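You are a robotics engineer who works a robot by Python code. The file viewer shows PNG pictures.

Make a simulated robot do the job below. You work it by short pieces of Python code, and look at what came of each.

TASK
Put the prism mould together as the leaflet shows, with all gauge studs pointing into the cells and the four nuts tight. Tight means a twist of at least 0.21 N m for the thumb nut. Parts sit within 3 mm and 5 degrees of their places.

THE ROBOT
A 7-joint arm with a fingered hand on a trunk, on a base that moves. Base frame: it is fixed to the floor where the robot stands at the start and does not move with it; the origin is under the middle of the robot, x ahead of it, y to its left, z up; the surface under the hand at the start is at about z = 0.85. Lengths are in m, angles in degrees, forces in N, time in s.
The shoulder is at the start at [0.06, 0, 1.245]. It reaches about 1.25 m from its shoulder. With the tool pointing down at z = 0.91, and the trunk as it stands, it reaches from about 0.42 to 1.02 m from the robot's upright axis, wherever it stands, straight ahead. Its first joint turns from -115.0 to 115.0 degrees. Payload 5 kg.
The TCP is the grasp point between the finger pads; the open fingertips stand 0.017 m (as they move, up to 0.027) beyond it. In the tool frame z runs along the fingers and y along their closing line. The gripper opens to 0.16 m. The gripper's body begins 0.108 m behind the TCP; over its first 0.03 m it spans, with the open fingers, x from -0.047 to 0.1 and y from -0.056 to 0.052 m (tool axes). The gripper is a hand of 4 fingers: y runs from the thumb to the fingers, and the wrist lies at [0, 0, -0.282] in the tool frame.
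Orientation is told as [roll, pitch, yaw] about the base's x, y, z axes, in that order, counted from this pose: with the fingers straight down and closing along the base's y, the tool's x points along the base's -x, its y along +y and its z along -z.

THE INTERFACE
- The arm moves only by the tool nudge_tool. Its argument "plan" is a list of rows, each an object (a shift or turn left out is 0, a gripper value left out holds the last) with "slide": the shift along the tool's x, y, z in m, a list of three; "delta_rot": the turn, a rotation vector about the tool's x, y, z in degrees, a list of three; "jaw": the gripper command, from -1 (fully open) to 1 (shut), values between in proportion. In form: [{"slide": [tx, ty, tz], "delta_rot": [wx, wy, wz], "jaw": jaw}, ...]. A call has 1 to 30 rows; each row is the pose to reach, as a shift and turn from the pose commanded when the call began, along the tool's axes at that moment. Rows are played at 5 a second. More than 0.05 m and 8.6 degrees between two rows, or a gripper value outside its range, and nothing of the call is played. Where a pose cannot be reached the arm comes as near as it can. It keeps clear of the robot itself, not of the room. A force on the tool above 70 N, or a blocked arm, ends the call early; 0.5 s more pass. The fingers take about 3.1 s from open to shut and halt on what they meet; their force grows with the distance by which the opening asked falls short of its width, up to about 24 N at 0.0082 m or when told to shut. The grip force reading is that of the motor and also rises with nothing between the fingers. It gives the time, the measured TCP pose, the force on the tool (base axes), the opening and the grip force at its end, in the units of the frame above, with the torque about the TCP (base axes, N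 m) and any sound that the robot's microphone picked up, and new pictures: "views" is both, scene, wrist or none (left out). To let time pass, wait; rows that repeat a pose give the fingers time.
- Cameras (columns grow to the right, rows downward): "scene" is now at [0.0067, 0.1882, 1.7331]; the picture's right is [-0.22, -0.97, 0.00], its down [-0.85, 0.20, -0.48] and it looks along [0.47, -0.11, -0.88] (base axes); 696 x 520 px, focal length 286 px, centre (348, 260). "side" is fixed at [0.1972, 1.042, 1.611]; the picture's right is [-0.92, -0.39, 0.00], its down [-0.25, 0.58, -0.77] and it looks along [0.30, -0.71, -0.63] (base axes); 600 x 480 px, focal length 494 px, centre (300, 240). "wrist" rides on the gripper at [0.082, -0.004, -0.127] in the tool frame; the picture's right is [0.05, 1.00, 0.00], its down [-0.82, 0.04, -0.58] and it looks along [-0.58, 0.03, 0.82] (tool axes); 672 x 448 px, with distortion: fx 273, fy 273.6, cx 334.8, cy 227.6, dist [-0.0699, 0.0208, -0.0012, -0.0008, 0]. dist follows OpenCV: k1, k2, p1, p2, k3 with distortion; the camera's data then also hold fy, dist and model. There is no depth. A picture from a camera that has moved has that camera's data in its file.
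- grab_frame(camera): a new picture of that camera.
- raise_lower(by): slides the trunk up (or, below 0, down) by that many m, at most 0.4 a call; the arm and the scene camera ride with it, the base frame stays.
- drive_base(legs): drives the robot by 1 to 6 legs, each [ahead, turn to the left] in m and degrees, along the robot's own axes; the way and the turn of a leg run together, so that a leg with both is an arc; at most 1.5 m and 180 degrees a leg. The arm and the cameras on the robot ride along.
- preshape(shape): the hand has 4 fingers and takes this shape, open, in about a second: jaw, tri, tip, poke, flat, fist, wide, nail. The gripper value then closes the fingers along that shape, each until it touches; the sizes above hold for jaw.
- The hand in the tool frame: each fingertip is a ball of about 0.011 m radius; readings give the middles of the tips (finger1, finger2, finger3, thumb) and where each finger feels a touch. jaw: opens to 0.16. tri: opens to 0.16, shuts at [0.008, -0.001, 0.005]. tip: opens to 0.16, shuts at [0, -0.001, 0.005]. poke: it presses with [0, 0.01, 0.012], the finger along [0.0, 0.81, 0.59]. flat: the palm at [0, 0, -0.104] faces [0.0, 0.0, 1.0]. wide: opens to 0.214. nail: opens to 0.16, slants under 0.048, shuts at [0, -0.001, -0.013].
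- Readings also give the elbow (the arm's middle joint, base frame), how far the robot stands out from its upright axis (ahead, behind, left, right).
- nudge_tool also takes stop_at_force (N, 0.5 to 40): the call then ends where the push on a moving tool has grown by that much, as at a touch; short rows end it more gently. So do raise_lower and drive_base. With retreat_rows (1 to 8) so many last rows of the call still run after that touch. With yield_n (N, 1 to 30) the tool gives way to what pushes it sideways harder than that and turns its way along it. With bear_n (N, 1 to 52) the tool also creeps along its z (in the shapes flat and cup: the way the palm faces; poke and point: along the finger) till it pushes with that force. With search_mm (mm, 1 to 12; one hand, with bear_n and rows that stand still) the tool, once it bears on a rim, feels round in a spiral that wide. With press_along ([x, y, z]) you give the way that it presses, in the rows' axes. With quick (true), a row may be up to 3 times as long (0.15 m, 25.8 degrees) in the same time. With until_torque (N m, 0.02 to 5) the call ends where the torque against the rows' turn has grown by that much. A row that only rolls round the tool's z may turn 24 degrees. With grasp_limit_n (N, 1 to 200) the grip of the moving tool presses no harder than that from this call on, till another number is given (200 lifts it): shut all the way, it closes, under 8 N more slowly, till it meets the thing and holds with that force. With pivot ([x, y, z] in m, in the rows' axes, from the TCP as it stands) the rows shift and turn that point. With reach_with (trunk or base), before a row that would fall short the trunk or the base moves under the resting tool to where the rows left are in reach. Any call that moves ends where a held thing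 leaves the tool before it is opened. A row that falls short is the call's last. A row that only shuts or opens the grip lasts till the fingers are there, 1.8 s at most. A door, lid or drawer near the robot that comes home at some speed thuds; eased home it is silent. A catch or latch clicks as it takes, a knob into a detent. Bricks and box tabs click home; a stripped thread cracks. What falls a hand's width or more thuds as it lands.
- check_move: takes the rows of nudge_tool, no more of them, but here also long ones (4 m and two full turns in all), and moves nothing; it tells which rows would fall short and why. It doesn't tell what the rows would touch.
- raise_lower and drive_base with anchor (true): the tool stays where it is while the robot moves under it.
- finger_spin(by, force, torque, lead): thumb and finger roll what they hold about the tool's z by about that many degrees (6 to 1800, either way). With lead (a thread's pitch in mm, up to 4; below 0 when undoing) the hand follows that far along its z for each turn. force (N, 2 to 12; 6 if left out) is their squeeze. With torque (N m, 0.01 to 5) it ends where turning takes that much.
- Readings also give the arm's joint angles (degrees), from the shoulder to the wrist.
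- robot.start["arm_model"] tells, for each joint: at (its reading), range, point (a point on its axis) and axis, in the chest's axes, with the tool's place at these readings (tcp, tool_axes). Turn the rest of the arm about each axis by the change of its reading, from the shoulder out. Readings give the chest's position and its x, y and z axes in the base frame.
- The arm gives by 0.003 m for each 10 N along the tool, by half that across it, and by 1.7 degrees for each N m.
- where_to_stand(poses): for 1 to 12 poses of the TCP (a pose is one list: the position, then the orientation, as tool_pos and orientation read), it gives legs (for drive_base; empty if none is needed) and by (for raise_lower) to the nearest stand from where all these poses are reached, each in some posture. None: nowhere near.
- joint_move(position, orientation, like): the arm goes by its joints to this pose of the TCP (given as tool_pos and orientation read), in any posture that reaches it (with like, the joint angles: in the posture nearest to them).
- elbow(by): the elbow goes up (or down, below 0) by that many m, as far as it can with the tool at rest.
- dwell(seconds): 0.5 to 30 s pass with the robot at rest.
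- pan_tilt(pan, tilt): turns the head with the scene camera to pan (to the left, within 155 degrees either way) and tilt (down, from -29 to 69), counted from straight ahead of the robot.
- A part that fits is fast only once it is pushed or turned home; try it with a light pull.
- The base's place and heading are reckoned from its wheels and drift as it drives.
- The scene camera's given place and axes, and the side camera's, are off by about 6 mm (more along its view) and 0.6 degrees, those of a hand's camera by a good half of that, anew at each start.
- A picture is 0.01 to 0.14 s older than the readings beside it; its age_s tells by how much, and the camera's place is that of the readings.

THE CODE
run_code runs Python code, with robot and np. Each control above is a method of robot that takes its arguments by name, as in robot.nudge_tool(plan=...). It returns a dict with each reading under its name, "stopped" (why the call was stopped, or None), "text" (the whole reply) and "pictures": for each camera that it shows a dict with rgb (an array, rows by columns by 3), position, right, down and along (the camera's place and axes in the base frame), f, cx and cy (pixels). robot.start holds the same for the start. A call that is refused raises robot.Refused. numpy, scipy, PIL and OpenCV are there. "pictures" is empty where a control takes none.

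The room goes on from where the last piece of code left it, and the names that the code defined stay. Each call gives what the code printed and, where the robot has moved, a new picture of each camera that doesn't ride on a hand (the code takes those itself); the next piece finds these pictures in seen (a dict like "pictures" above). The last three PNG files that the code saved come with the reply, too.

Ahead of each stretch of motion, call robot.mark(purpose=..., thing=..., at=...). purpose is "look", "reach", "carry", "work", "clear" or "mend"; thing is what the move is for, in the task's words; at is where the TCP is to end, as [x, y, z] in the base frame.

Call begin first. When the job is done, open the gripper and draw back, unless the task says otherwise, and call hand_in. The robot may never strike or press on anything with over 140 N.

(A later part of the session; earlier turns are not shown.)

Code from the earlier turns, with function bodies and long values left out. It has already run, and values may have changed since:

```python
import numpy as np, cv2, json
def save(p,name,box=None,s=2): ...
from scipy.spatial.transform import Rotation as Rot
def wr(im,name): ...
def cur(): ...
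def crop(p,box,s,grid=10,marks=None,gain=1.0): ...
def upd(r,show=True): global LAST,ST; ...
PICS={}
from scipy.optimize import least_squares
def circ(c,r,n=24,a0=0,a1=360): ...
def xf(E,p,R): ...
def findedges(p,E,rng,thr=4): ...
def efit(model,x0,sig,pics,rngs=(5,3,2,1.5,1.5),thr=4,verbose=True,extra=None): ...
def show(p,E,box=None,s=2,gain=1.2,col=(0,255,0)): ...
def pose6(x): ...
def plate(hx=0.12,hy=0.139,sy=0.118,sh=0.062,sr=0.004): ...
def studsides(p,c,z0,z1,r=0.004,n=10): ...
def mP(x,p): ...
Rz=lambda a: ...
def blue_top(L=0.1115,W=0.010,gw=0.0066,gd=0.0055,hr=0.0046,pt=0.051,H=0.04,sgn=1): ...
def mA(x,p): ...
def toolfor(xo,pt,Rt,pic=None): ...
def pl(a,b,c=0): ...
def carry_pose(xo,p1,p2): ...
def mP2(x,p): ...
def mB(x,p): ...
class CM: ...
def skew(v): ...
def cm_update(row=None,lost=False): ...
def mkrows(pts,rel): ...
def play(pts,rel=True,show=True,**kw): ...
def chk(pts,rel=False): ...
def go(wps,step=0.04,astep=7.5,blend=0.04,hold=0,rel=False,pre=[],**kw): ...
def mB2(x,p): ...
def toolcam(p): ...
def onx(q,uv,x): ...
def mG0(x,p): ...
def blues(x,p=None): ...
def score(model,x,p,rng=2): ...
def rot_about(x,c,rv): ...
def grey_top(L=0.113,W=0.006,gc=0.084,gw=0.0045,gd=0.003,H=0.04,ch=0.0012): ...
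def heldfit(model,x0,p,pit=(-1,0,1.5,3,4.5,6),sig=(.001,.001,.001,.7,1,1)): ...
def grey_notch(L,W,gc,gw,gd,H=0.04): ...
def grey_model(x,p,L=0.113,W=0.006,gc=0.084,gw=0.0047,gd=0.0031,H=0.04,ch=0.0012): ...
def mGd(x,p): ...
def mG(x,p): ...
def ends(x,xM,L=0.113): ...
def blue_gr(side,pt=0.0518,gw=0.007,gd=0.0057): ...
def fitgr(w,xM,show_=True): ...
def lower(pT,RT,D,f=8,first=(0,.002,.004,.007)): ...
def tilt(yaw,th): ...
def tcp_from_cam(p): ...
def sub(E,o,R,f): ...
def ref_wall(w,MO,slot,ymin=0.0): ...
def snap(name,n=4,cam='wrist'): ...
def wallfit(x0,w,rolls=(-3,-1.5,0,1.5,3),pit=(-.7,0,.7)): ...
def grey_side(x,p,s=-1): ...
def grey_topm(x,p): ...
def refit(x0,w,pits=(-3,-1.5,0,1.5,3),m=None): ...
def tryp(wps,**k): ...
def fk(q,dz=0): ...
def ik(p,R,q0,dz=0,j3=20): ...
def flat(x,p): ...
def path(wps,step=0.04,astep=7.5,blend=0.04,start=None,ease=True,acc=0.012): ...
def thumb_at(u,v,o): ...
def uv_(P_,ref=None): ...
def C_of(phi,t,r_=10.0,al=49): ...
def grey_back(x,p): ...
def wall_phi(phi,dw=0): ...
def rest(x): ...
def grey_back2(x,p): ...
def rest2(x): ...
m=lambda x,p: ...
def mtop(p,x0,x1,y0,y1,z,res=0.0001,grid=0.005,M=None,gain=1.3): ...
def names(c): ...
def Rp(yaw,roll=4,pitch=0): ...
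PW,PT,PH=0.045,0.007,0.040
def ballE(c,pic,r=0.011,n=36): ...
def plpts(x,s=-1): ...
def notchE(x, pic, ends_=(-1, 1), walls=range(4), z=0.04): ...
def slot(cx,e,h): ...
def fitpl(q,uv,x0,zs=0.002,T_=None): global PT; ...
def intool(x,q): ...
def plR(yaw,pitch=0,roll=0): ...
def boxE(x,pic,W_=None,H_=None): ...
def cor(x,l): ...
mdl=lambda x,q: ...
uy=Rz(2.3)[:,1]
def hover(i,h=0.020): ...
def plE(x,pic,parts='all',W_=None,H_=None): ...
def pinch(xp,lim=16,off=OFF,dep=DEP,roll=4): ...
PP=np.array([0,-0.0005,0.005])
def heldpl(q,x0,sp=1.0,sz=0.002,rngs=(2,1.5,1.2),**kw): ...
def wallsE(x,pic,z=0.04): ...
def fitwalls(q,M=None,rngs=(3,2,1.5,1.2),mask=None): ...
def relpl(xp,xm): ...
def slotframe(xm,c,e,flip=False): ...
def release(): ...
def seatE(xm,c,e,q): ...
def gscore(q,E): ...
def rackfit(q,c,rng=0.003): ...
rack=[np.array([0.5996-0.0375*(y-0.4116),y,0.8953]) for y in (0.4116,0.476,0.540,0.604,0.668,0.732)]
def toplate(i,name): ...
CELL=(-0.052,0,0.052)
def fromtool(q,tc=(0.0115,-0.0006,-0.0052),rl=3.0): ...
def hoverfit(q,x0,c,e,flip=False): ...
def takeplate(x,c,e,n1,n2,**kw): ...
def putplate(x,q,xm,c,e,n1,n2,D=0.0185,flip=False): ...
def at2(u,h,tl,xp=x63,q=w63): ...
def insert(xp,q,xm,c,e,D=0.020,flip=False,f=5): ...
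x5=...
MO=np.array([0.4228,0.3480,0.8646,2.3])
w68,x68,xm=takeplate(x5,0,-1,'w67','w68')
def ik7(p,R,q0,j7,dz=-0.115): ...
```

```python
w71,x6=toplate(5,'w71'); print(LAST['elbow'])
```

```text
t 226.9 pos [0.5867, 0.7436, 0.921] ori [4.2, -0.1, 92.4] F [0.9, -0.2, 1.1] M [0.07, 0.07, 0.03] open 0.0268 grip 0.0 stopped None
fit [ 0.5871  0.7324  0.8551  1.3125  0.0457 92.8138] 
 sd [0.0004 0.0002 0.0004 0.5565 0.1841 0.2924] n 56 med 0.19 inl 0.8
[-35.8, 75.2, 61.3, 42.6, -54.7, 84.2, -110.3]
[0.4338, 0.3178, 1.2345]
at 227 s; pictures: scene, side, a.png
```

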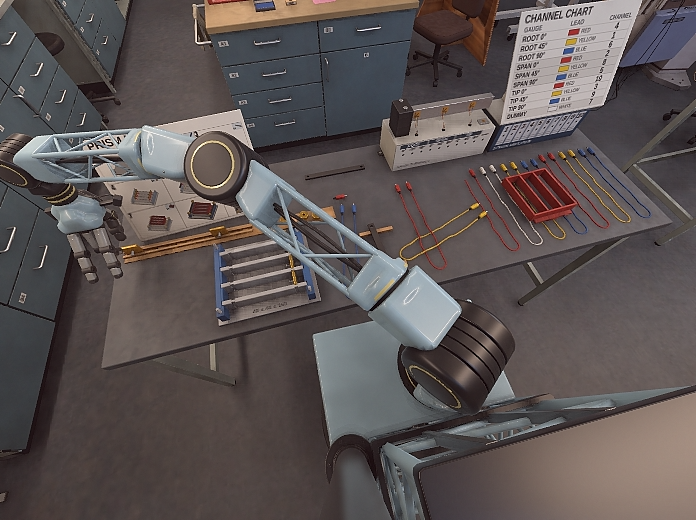

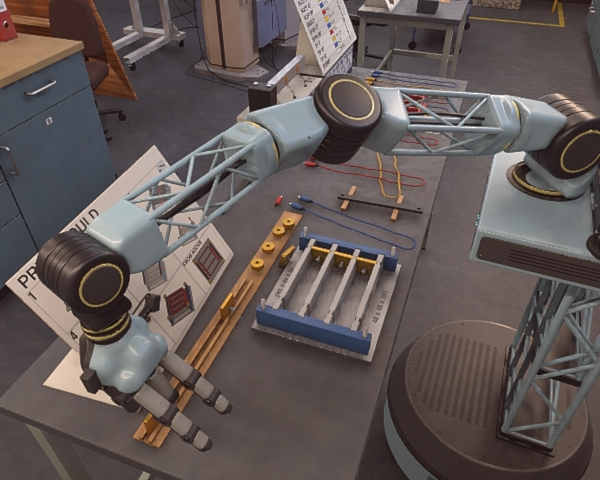

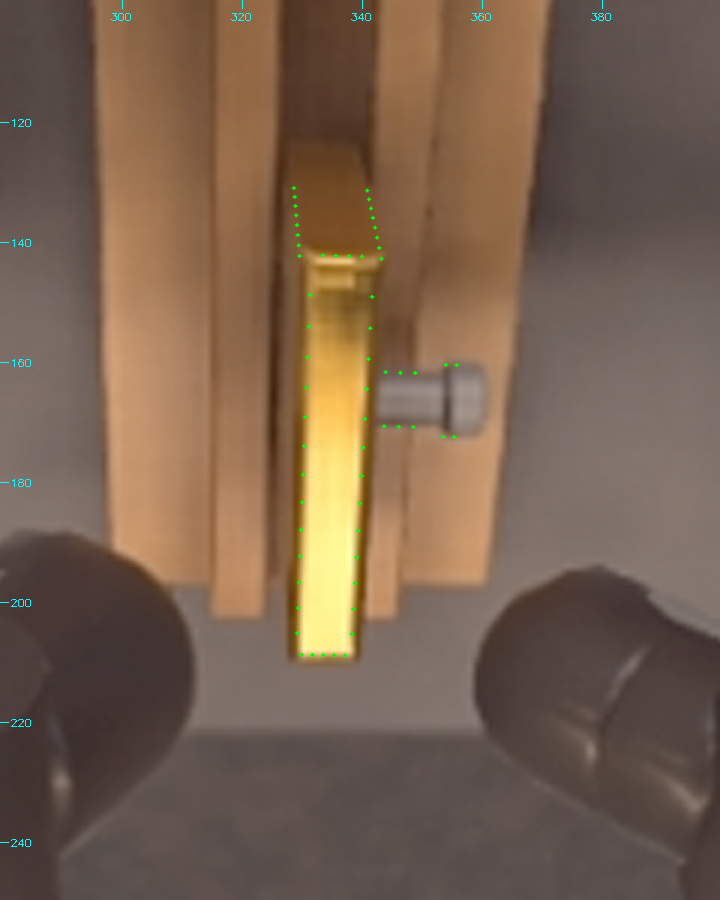

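```python
def takeplate(x,c,e,n1,n2,rl=3.0,**kw):
    r,pg,Rg=pinch(x,**kw); q=snap(n1)
    xr=heldpl(q,x+[0,-.0003,0.0005,1,0,0],sp=0.2,sz=0.0007,parts='rack',rngs=(3,2,1.5,1.2)); intool(xr,q)
    wr(show(q,plE(xr,q),(300,120,390,250),6),'c.png')
    if not r.get('touch') or r['opening']<0.002 or r['opening']>0.009: raise RuntimeError('bad grip')
    tc=q['Rt'].T@(cor(xr,[0,0,PH])-q['tcp']); tc[1]=-0.0007; xr=fromtool(q,tc,rl)
    return carryplate(xr,q,c,e,n2)
def carryplate(xr,q,c,e,n2):
    yaw=MO[3]+(0 if e<0 else 180)
    pT,RT=toolfor(xr,slot(CELL[c],e,0.007),plR(yaw),q); pa,Ra=cur()
    robot.mark(purpose='carry',thing='stud plate',at=(pT-[0,0,0.026]).tolist())
    d=(pa-pT)*[1,1,0]; d/=np.linalg.norm(d)
    r=go([(pa+[0,0,0.03],Ra),(pa-d*0.02+[0,0,0.082],Rz(4*e)@Ra),(pT+d*0.025+[0,0,0.026],Rz(-8*e)@RT),(pT,RT)],step=0.035,astep=7.5,blend=0.02)
    print(r['fingertips'],r.get('touch'),r['joint angles'],r['elbow'])
    q2=snap(n2)
    if r['stopped']: save(q2,'a.png'); raise RuntimeError(r['stopped'])
    return (q2,)+hoverfit(q2,carry_pose(xr,q,q2),c,e)
print(fromtool(PICS['w68'],(0.0118,-0.0011,-0.0058),3.0),x68)
w73,x73,xm=takeplate(x6,1,1,'w72','w73')
```

```text
[ 0.3747  0.2594  0.9117 -3.09   -0.3753  2.2629] [ 0.3748  0.2594  0.9118 -3.117  -0.4912  1.3283]
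t 230.3 pos [0.5872, 0.7462, 0.8879] ori [4.1, 0.1, 92.7] F [-0.8, -0.1, 0.0] M [-0.03, 0.02, 0.0] open 0.005 grip 16.1 stopped None
[[0.0306, 0.1062, -0.0018], [0.0005, 0.0099, 0.0065], [-0.0298, 0.1066, -0.0024], [0.0006, -0.0145, 0.0032]] [None, [0.0003, 0.0028, 0.0057], None, [-0.0001, -0.0045, 0.0042]]
fit [ 0.5871  0.7315  0.8552  4.249   0.1261 92.8491] 
 sd [0.0003 0.0003 0.0004 0.4512 0.1816 0.276 ] n 58 med 0.2 inl 0.84
top centre in tool [ 0.0129 -0.002  -0.0064] axes [[-1.0, 0.004, 0.003], [0.004, 1.0, -0.004], [-0.003, -0.004, -1.0]]
t 234.5 pos [0.4071, 0.4294, 0.9457] ori [3.2, -0.2, -177.7] F [0.8, 0.9, -1.1] M [-0.01, 0.03, -0.01] open 0.0049 grip 16.0 stopped None
[[0.0297, 0.0946, 0.0042], [0.0005, 0.0099, 0.0065], [-0.0295, 0.0936, 0.0041], [0.0006, -0.0145, 0.0032]] [None, [-0.0005, 0.003, 0.0051], None, [0.001, -0.0054, 0.0037]] [3.8, 61.9, 82.2, 117.5, -66.4, 74.1, -164.7] [0.5054, 0.0116, 1.3616]
fit [ 0.4218  0.3506  0.8658  2.2889 -0.0445 -0.0448  0.0003  0.0003 -0.0002 -0.0003  0.0001  0.0002 -0.0003  0.0001] 
 sd [0.0002 0.0003 0.0002 0.0259 0.0804 0.0932 0.0004 0.0003 0.0002 0.0002 0.0004 0.0004 0.0003 0.0003] n 178 med 0.34 inl 0.75
fit [   0.4201    0.4322    0.9126   -0.0632   -0.3852 -178.4185] 
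 sd [0.0002 0.0002 0.0003 0.3132 0.2832 0.2699] n 71 med 0.36 inl 0.76
top centre in tool [ 0.0128 -0.0014 -0.0062] axes [[-1.0, -0.013, -0.005], [-0.013, 0.998, 0.056], [0.004, 0.056, -0.998]]
bottom corners in mould [[24.1, 81.2, 46.7], [-20.9, 81.8, 47.1]] rot [ -0.1  -0.4 179.3]
at 235 s; pictures: scene, side, c.png, a.png, b.png
```

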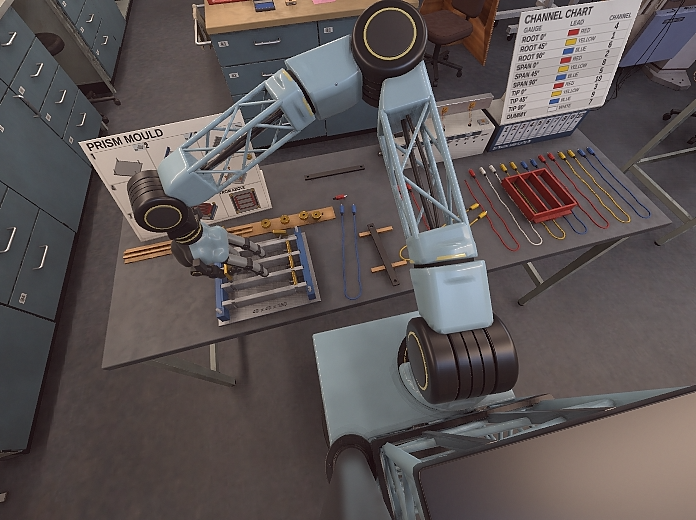

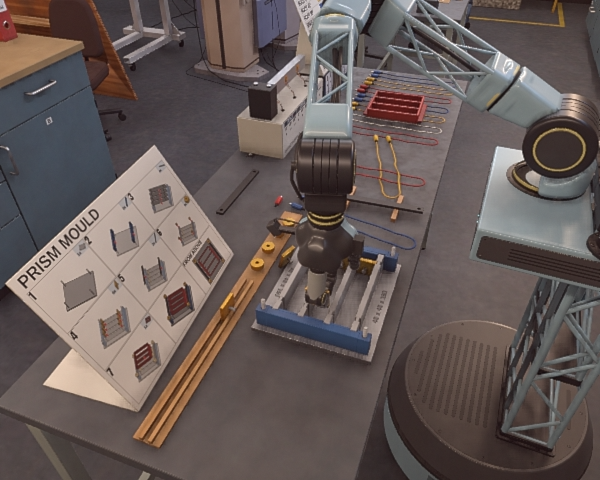

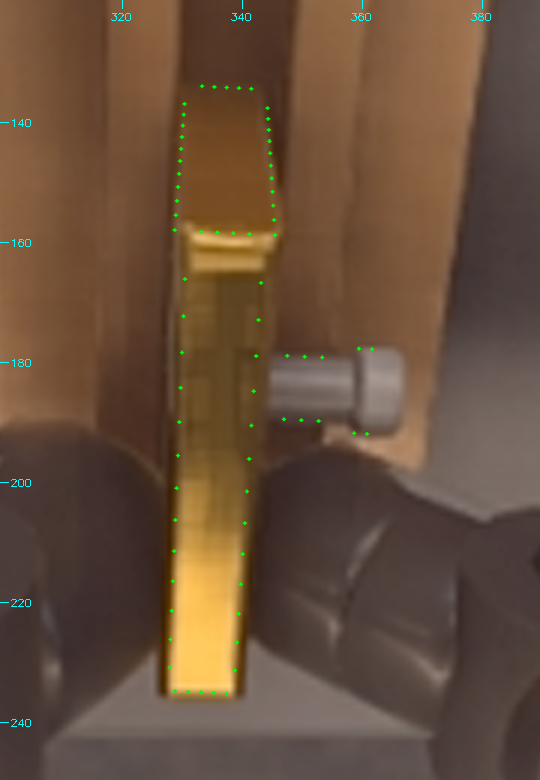

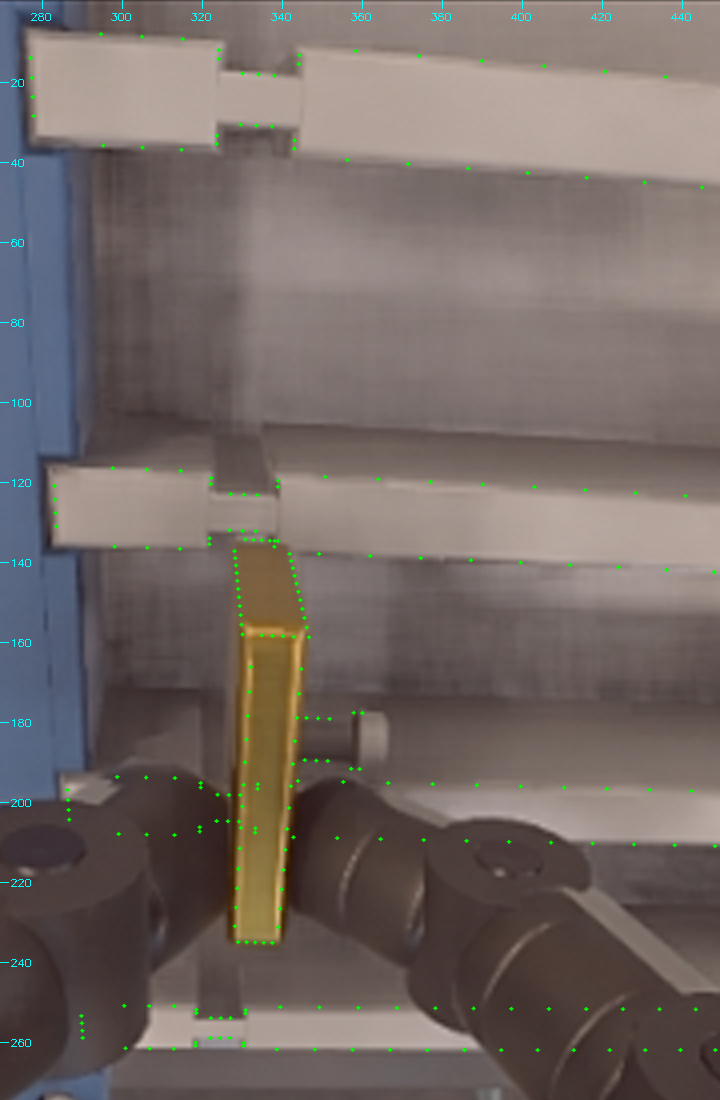

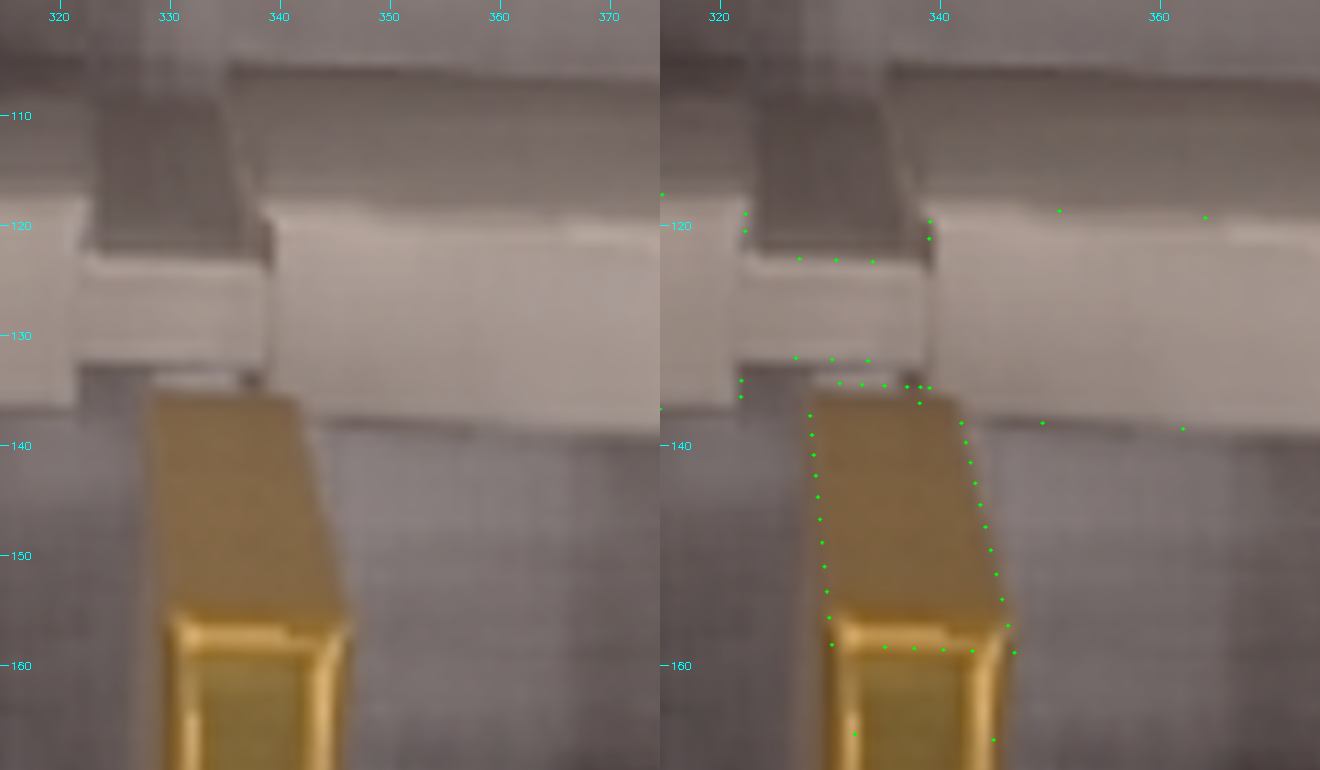

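```python
x73b=x73.copy(); x73b[:3]+=pose6(x73)[1][:,0]*0.0004
at=putplate(x73b,w73,xm,1,1,'w74','w75',D=0.019)
```

```text
gap 0.0455 yaw -178.08
t 237.2 pos [0.4044, 0.4325, 0.9231] ori [2.8, 0.3, -177.3] F [-0.1, -1.5, -0.7] M [0.0, 0.03, -0.02] open 0.0048 grip 15.8 stopped stopped in row 10: the force on the tool changed by as much as was asked; the commanded pose now lies on the row's line, as far along as the tool got
short by [-0.0018  0.0003  0.0025] [[0.0297, 0.0946, 0.0042], [-0.0001, 0.0106, 0.006], [-0.0295, 0.0936, 0.0041], [0.0006, -0.0145, 0.0032]] [None, [0.0001, 0.003, 0.0045], None, [0.0003, -0.0052, 0.0042]]
in-hand match 5.919685 5.6145153
NOT RELEASED
at 237 s; pictures: scene, side, a.png
```

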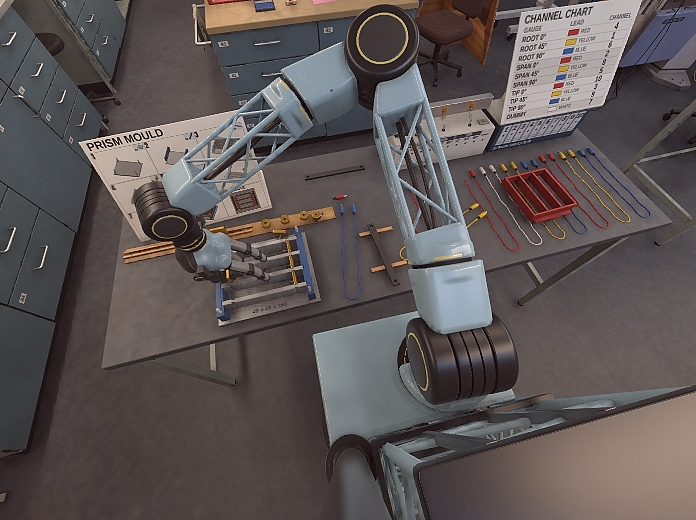

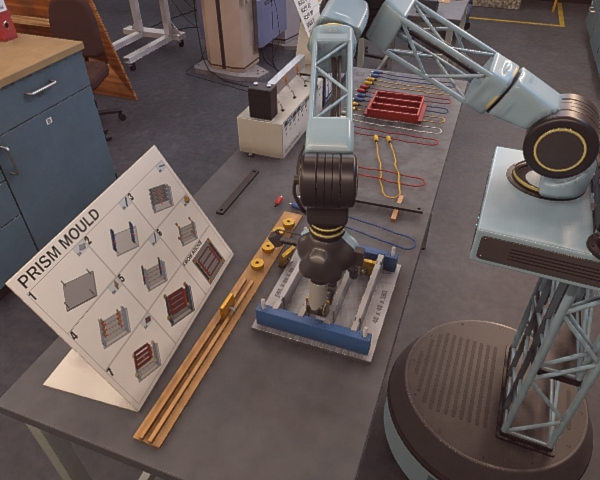

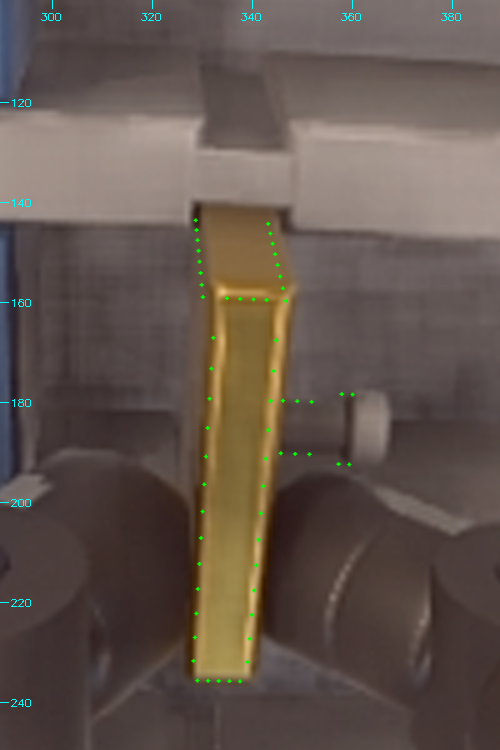

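```python
r=release()
w75=snap('w75'); xm2=fitwalls(w75,xm); xs=seatE(xm2,1,1,w75)
wr(np.hstack([crop(w75,(280,90,400,250),5.5,gain=1.3),show(w75,plE(xs,w75,parts='rack'),(280,90,400,250),5.5)]),'b.png')
save(w75,'a.png')
```

```text
t 239.3 pos [0.4052, 0.4307, 0.9434] ori [2.8, 0.3, -177.3] F [-0.4, 0.0, -0.5] M [0.01, 0.01, -0.01] open 0.026 grip 0.0 stopped None
fit [ 0.4225  0.3502  0.8646  2.2975 -0.0651 -0.0192  0.0003  0.0005 -0.0003 -0.0004  0.0001  0.0002 -0.0004  0.0001] 
 sd [0.0002 0.0003 0.0002 0.028  0.0803 0.0931 0.0004 0.0003 0.0002 0.0002 0.0004 0.0004 0.0003 0.0003] n 180 med 0.38 inl 0.71
at 239 s; pictures: scene, side, b.png, a.png
```

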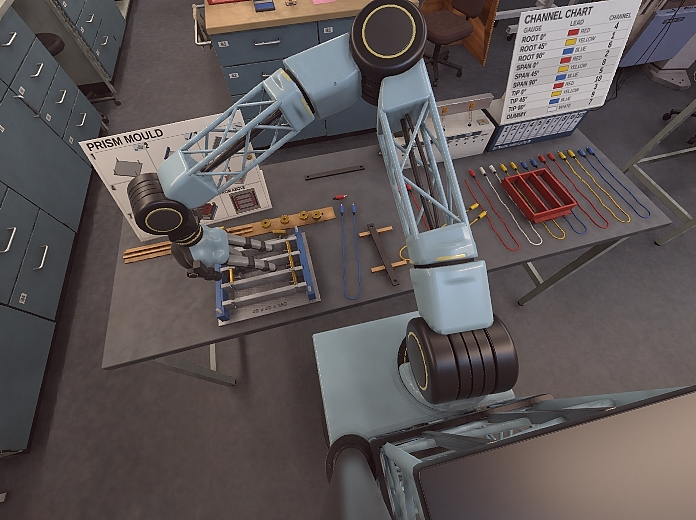

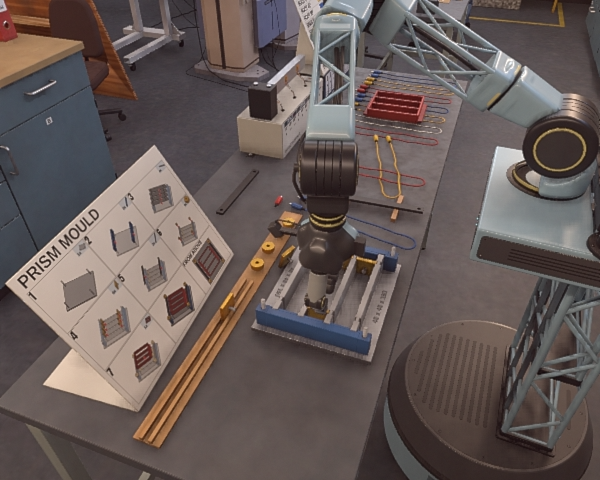

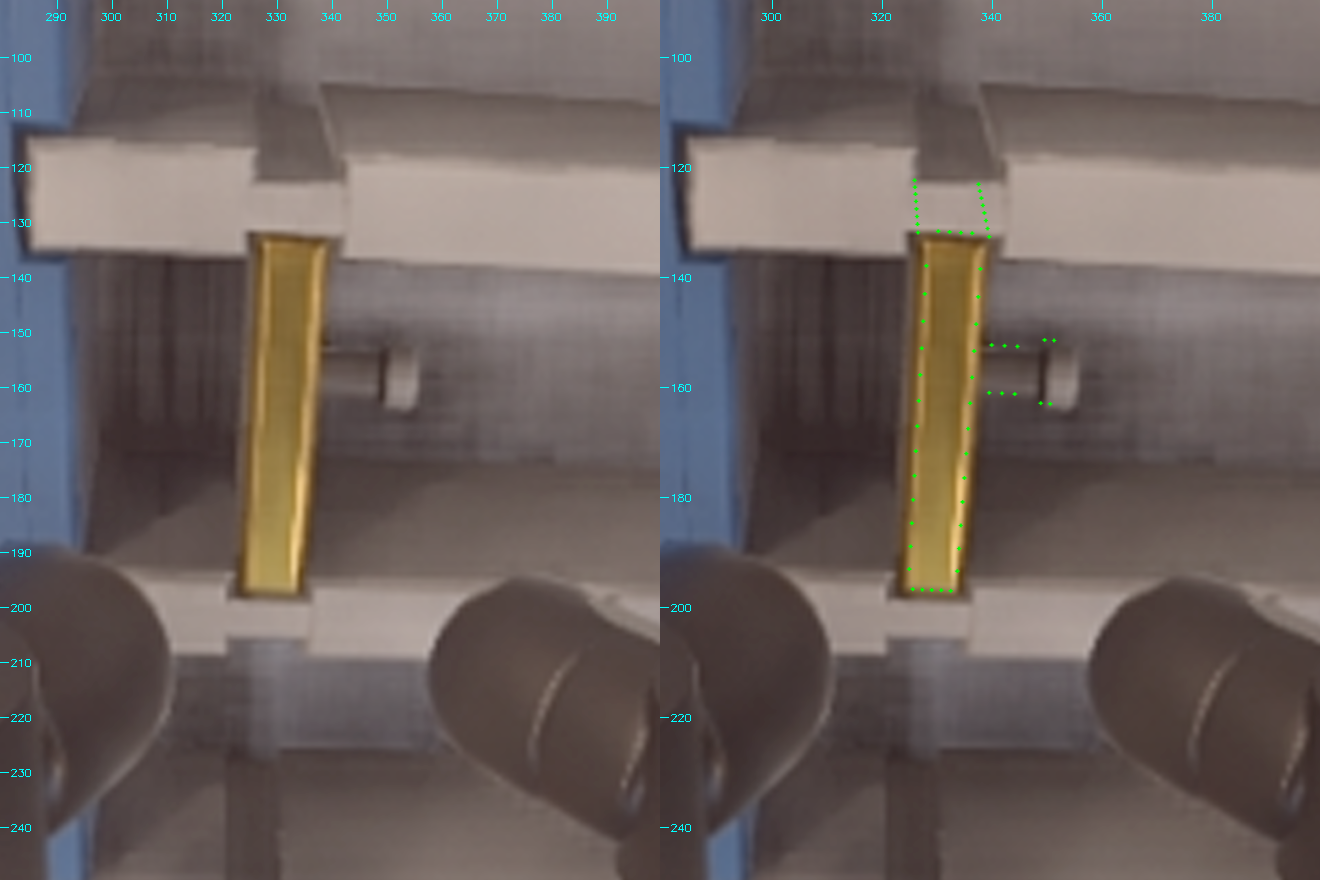

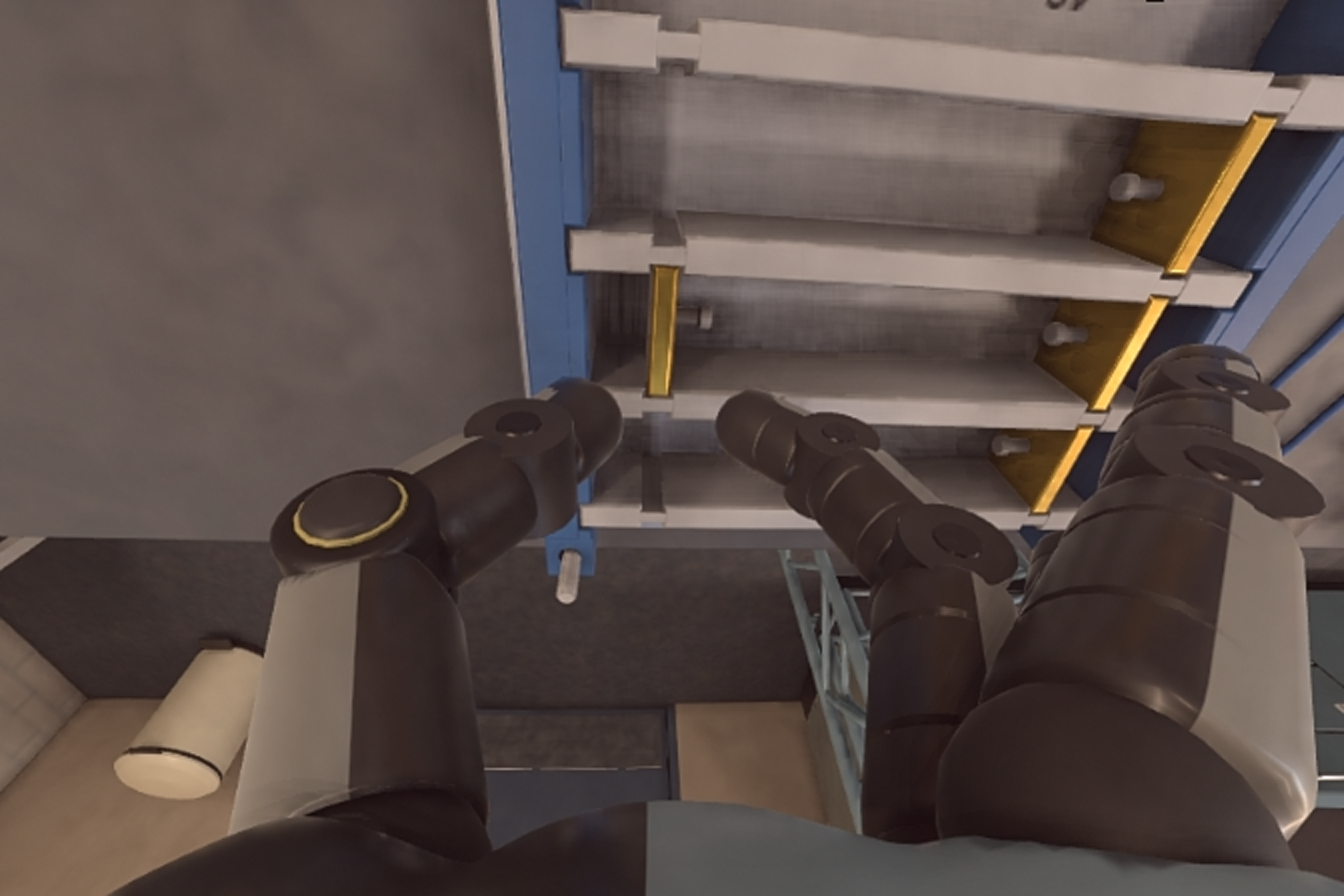

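```python
MO=np.array([0.4224,0.3502,0.865,2.3]); RM=Rz(MO[3]); WD=np.r_[0.0003,0.0004,-0.0003,-0.0004,0.0001,0.0002,-0.0004,0.0001]
R13=Rp(92.6,13)
h=rack[1]+uy*0.0105+[0.003,0,0.020]-R13@PP
robot.mark(purpose='reach',thing='stud plate',at=(h-[0,0,0.0295]).tolist())
pa,Ra=cur()
r=go([(pa+[0.012,0.004,0.028],Ra,0.026),(h+[-0.02,-0.006,0.045],Rp(100,12),0.026),(h,R13,0.026)],step=0.04,astep=8.3,blend=0.03)
w76=snap('w76'); x2=rackfit(w76,rack[1]); wr(show(w76,plE(x2,w76,parts='rack'),(280,100,400,250),6),'a.png'); print(r['joint angles'],r['fingertips']); save(w76,'b.png')
```

```text
t 243.1 pos [0.6021, 0.4889, 0.9191] ori [13.1, 0.2, 92.4] F [-0.9, 0.6, -0.4] M [-0.02, 0.0, -0.01] open 0.0259 grip 0.0 stopped None
fit [ 0.5966  0.475   0.8551  1.5748  0.0157 92.0143] 
 sd [0.0004 0.0002 0.0004 0.5056 0.1946 0.305 ] n 52 med 0.28 inl 0.88
[-4.3, 64.7, 64.0, 82.0, -46.6, 75.1, -111.2] [[0.0298, 0.1256, -0.0152], [0.0, 0.0233, 0.0067], [-0.03, 0.1247, -0.016], [0.0002, -0.026, 0.0039]]
at 243 s; pictures: scene, side, a.png, b.png
```

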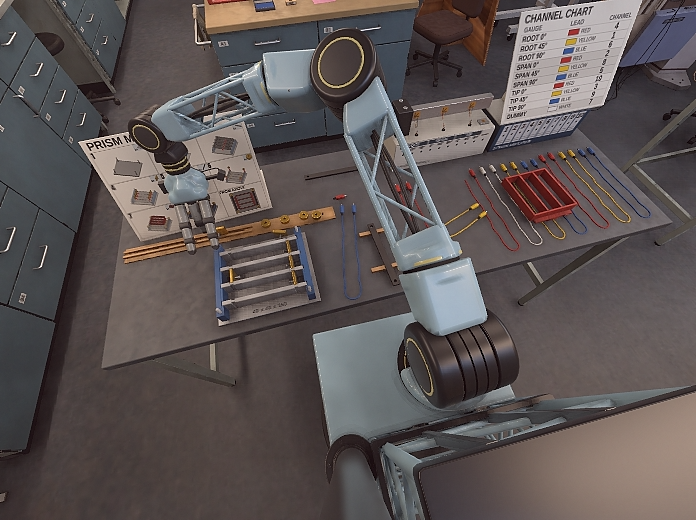

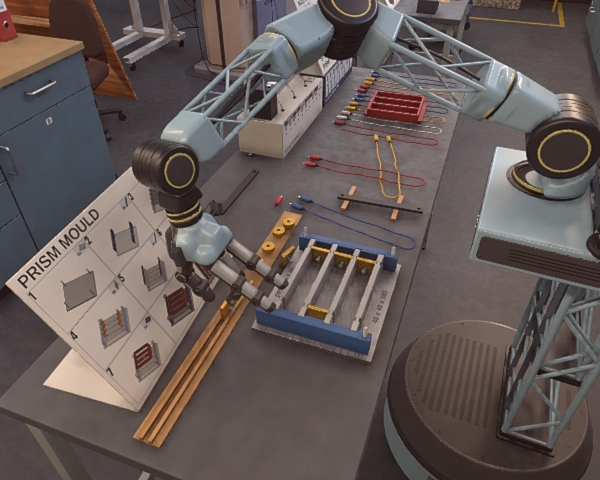

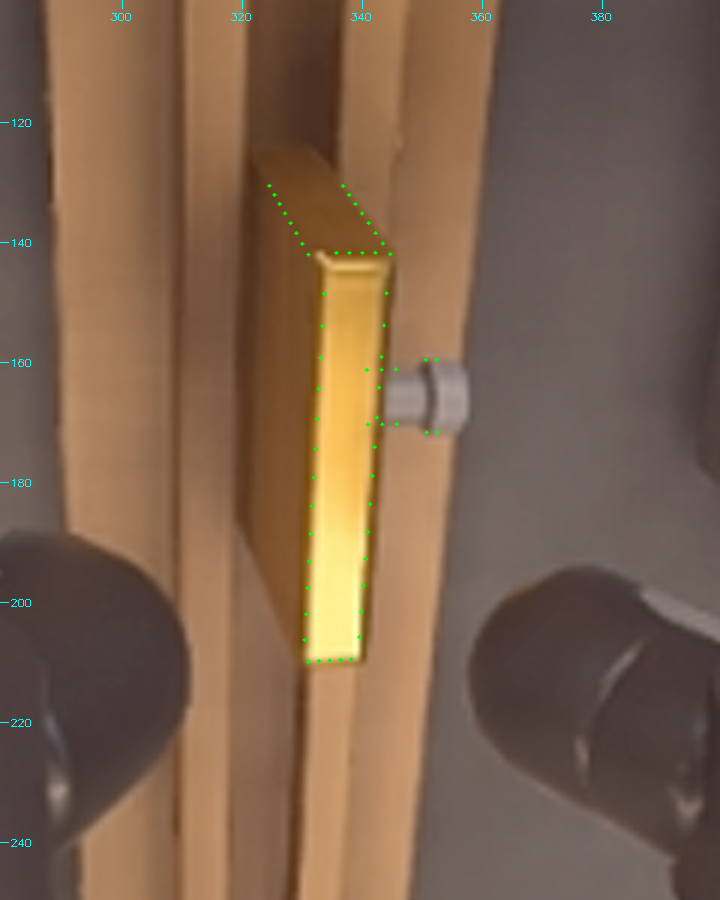

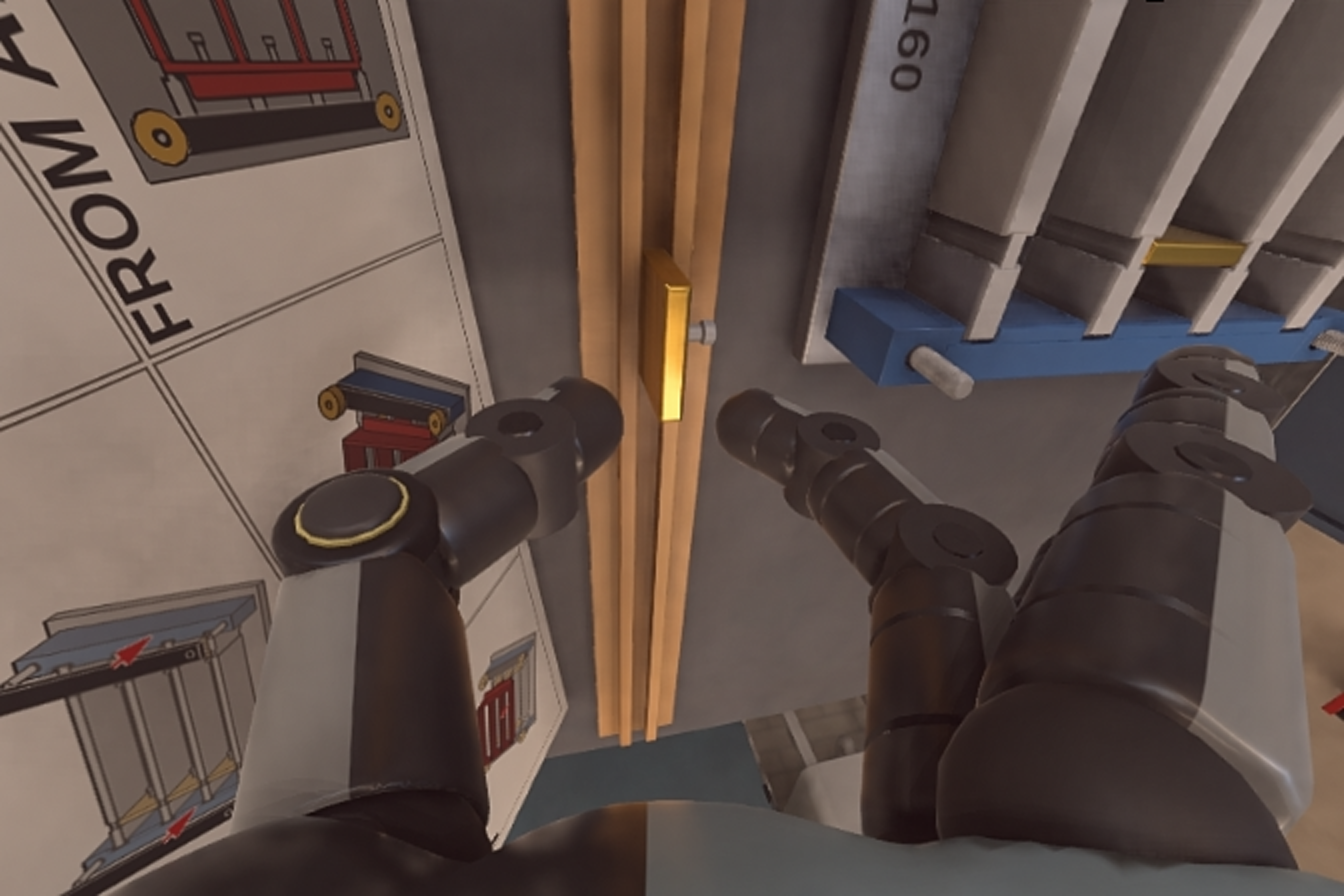

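```python
po,Ro=pose6(x2); tc=po+Ro@[0.0105,-0.0012,PH-0.0098]
Rg=Rp(92.2,13); pg=tc-Rg@PP; pa,Ra=cur(); d=pa[2]-pg[2]
r=play([(pg+[0,0,h],Rg) for h in (d-0.005,d-0.014,0.008,0.002,0)]+[(pg,Rg,0.0)],grasp_limit_n=16)
print(r['fingertips'],r.get('touch'))
robot.mark(purpose='carry',thing='stud plate',at=(slot(0.052,1,0.02)-[0.011,0,0]).tolist())
if r.get('touch') and 0.002<r['opening']<0.01:
    r=play([(cur()[0]+[0,0,h],cur()[1]) for h in (0.004,0.012,0.021,0.028)]); print(r['fingertips'],r.get('touch'))
w77=snap('w77')
c=[fromtool(w77,(dx,dy,-0.005),rl) for rl in range(2,15) for dy in np.arange(-.002,.0031,.0004) for dx in (0.0095,0.0105,0.0115)]
x77=max(c,key=lambda x:gscore(w77,plE(x,w77))); x77=heldpl(w77,x77,sz=0.0007,sp=0.4); intool(x77,w77)
wr(show(w77,plE(x77,w77),(300,120,390,250),8),'a.png')
```

```text
t 245.8 pos [0.5995, 0.4858, 0.8903] ori [12.9, 0.1, 92.0] F [0.7, 0.1, -0.1] M [0.0, 0.0, -0.03] open 0.0044 grip 15.9 stopped None
[[0.0299, 0.1212, -0.0107], [0.0003, 0.0093, 0.0058], [-0.0296, 0.1209, -0.0111], [0.0003, -0.016, 0.0028]] [None, [-0.0005, 0.0029, 0.0048], None, [0.0001, -0.006, 0.0052]]
t 247.1 pos [0.599, 0.4865, 0.919] ori [12.9, 0.1, 92.0] F [-0.2, -0.9, -2.0] M [0.02, -0.02, -0.02] open 0.0045 grip 16.3 stopped None
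[[0.0296, 0.0986, 0.0024], [0.0003, 0.0093, 0.0058], [-0.0305, 0.1032, 0.001], [0.0003, -0.016, 0.0028]] [None, [-0.0002, 0.0014, 0.0051], None, [0.0002, -0.0057, 0.0043]]
fit [ 0.5961  0.4753  0.8846  8.0101 -0.3778 92.3002] 
 sd [0.0002 0.0002 0.0004 0.3243 0.2351 0.2595] n 70 med 0.16 inl 0.89
top centre in tool [ 0.0099 -0.0024 -0.0053] axes [[-1.0, 0.005, -0.007], [0.004, 0.996, 0.087], [0.007, 0.087, -0.996]]
at 247 s; pictures: scene, side, a.png
```

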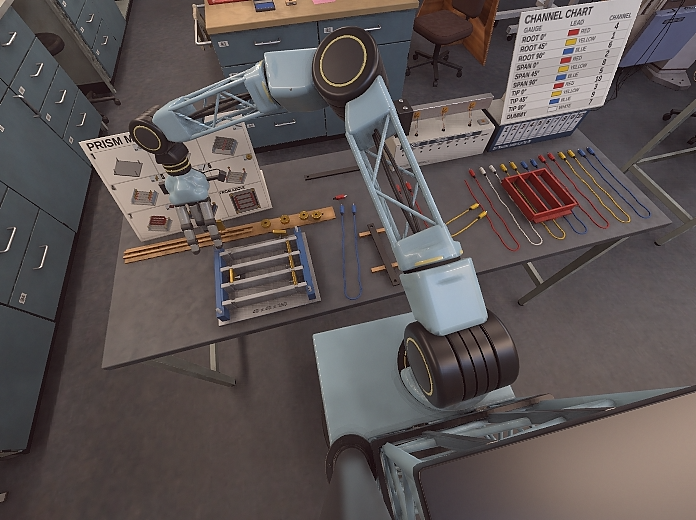

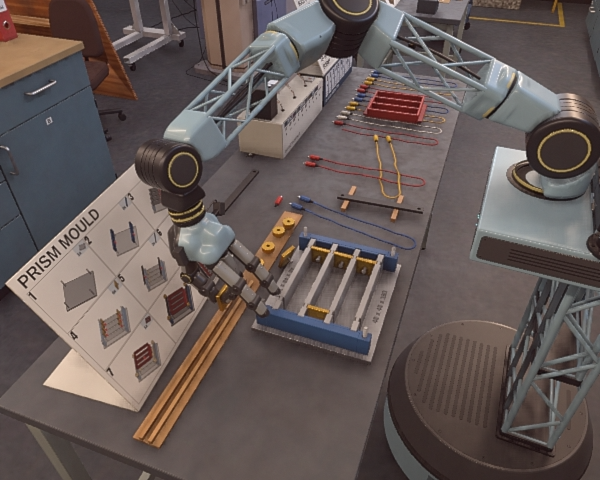

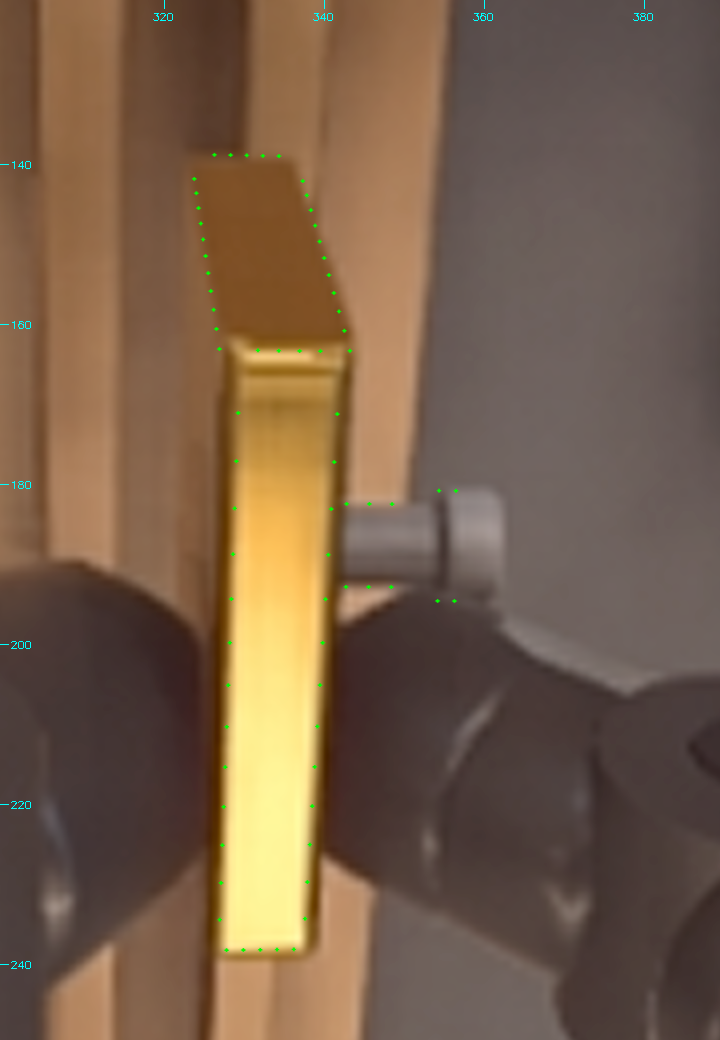

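```python
pT,RT=toolfor(x77,slot(CELL[2],1,0.007),plR(MO[3]+180),w77); pa,Ra=cur()
robot.mark(purpose='carry',thing='stud plate',at=(pT-[0,0,0.026]).tolist())
r=go([(pa+[-0.008,-0.004,0.06],Rz(5)@Ra),(pT+[0.012,0.002,0.034],Rz(-8)@RT),(pT,RT)],step=0.035,astep=7.5,blend=0.02)
print(r['fingertips'],r.get('touch'),r['joint angles'],r['elbow'])
w78=snap('w78'); x78,xm=hoverfit(w78,carry_pose(x77,w77,w78),2,1)
```

```text
t 251.6 pos [0.461, 0.4325, 0.9461] ori [4.9, 0.3, -178.2] F [-0.2, 0.1, -0.8] M [0.01, 0.08, -0.04] open 0.0045 grip 15.9 stopped None
[[0.0309, 0.0968, 0.0042], [0.0003, 0.0093, 0.0058], [-0.03, 0.0995, 0.0033], [0.0003, -0.016, 0.0028]] [None, [-0.0001, 0.0023, 0.0052], None, [-0.0001, -0.0052, 0.0049]] [3.6, 62.4, 80.2, 111.3, -66.3, 76.9, -170.4] [0.5081, 0.013, 1.3549]
fit [ 0.4219  0.3512  0.8651  2.1717 -0.0354 -0.0127  0.0003  0.0004 -0.0002 -0.0005  0.0001  0.0002 -0.0004  0.0001] 
 sd [0.0003 0.0004 0.0003 0.0531 0.094  0.0988 0.0004 0.0004 0.0003 0.0003 0.0004 0.0004 0.0004 0.0004] n 99 med 0.26 inl 0.85
fit [   0.4703    0.4365    0.9125   -0.5581    0.3306 -178.2843] 
 sd [0.0002 0.0002 0.0003 0.3513 0.2345 0.274 ] n 69 med 0.23 inl 0.83
top centre in tool [ 0.0094 -0.0021 -0.0053] axes [[-1.0, -0.003, -0.001], [-0.003, 0.995, 0.096], [0.001, 0.096, -0.995]]
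bottom corners in mould [[74.1, 83.2, 47.6], [29.1, 83.6, 47.3]] rot [ -0.6   0.3 179.5]
at 252 s; pictures: scene, side, a.png, b.png
```

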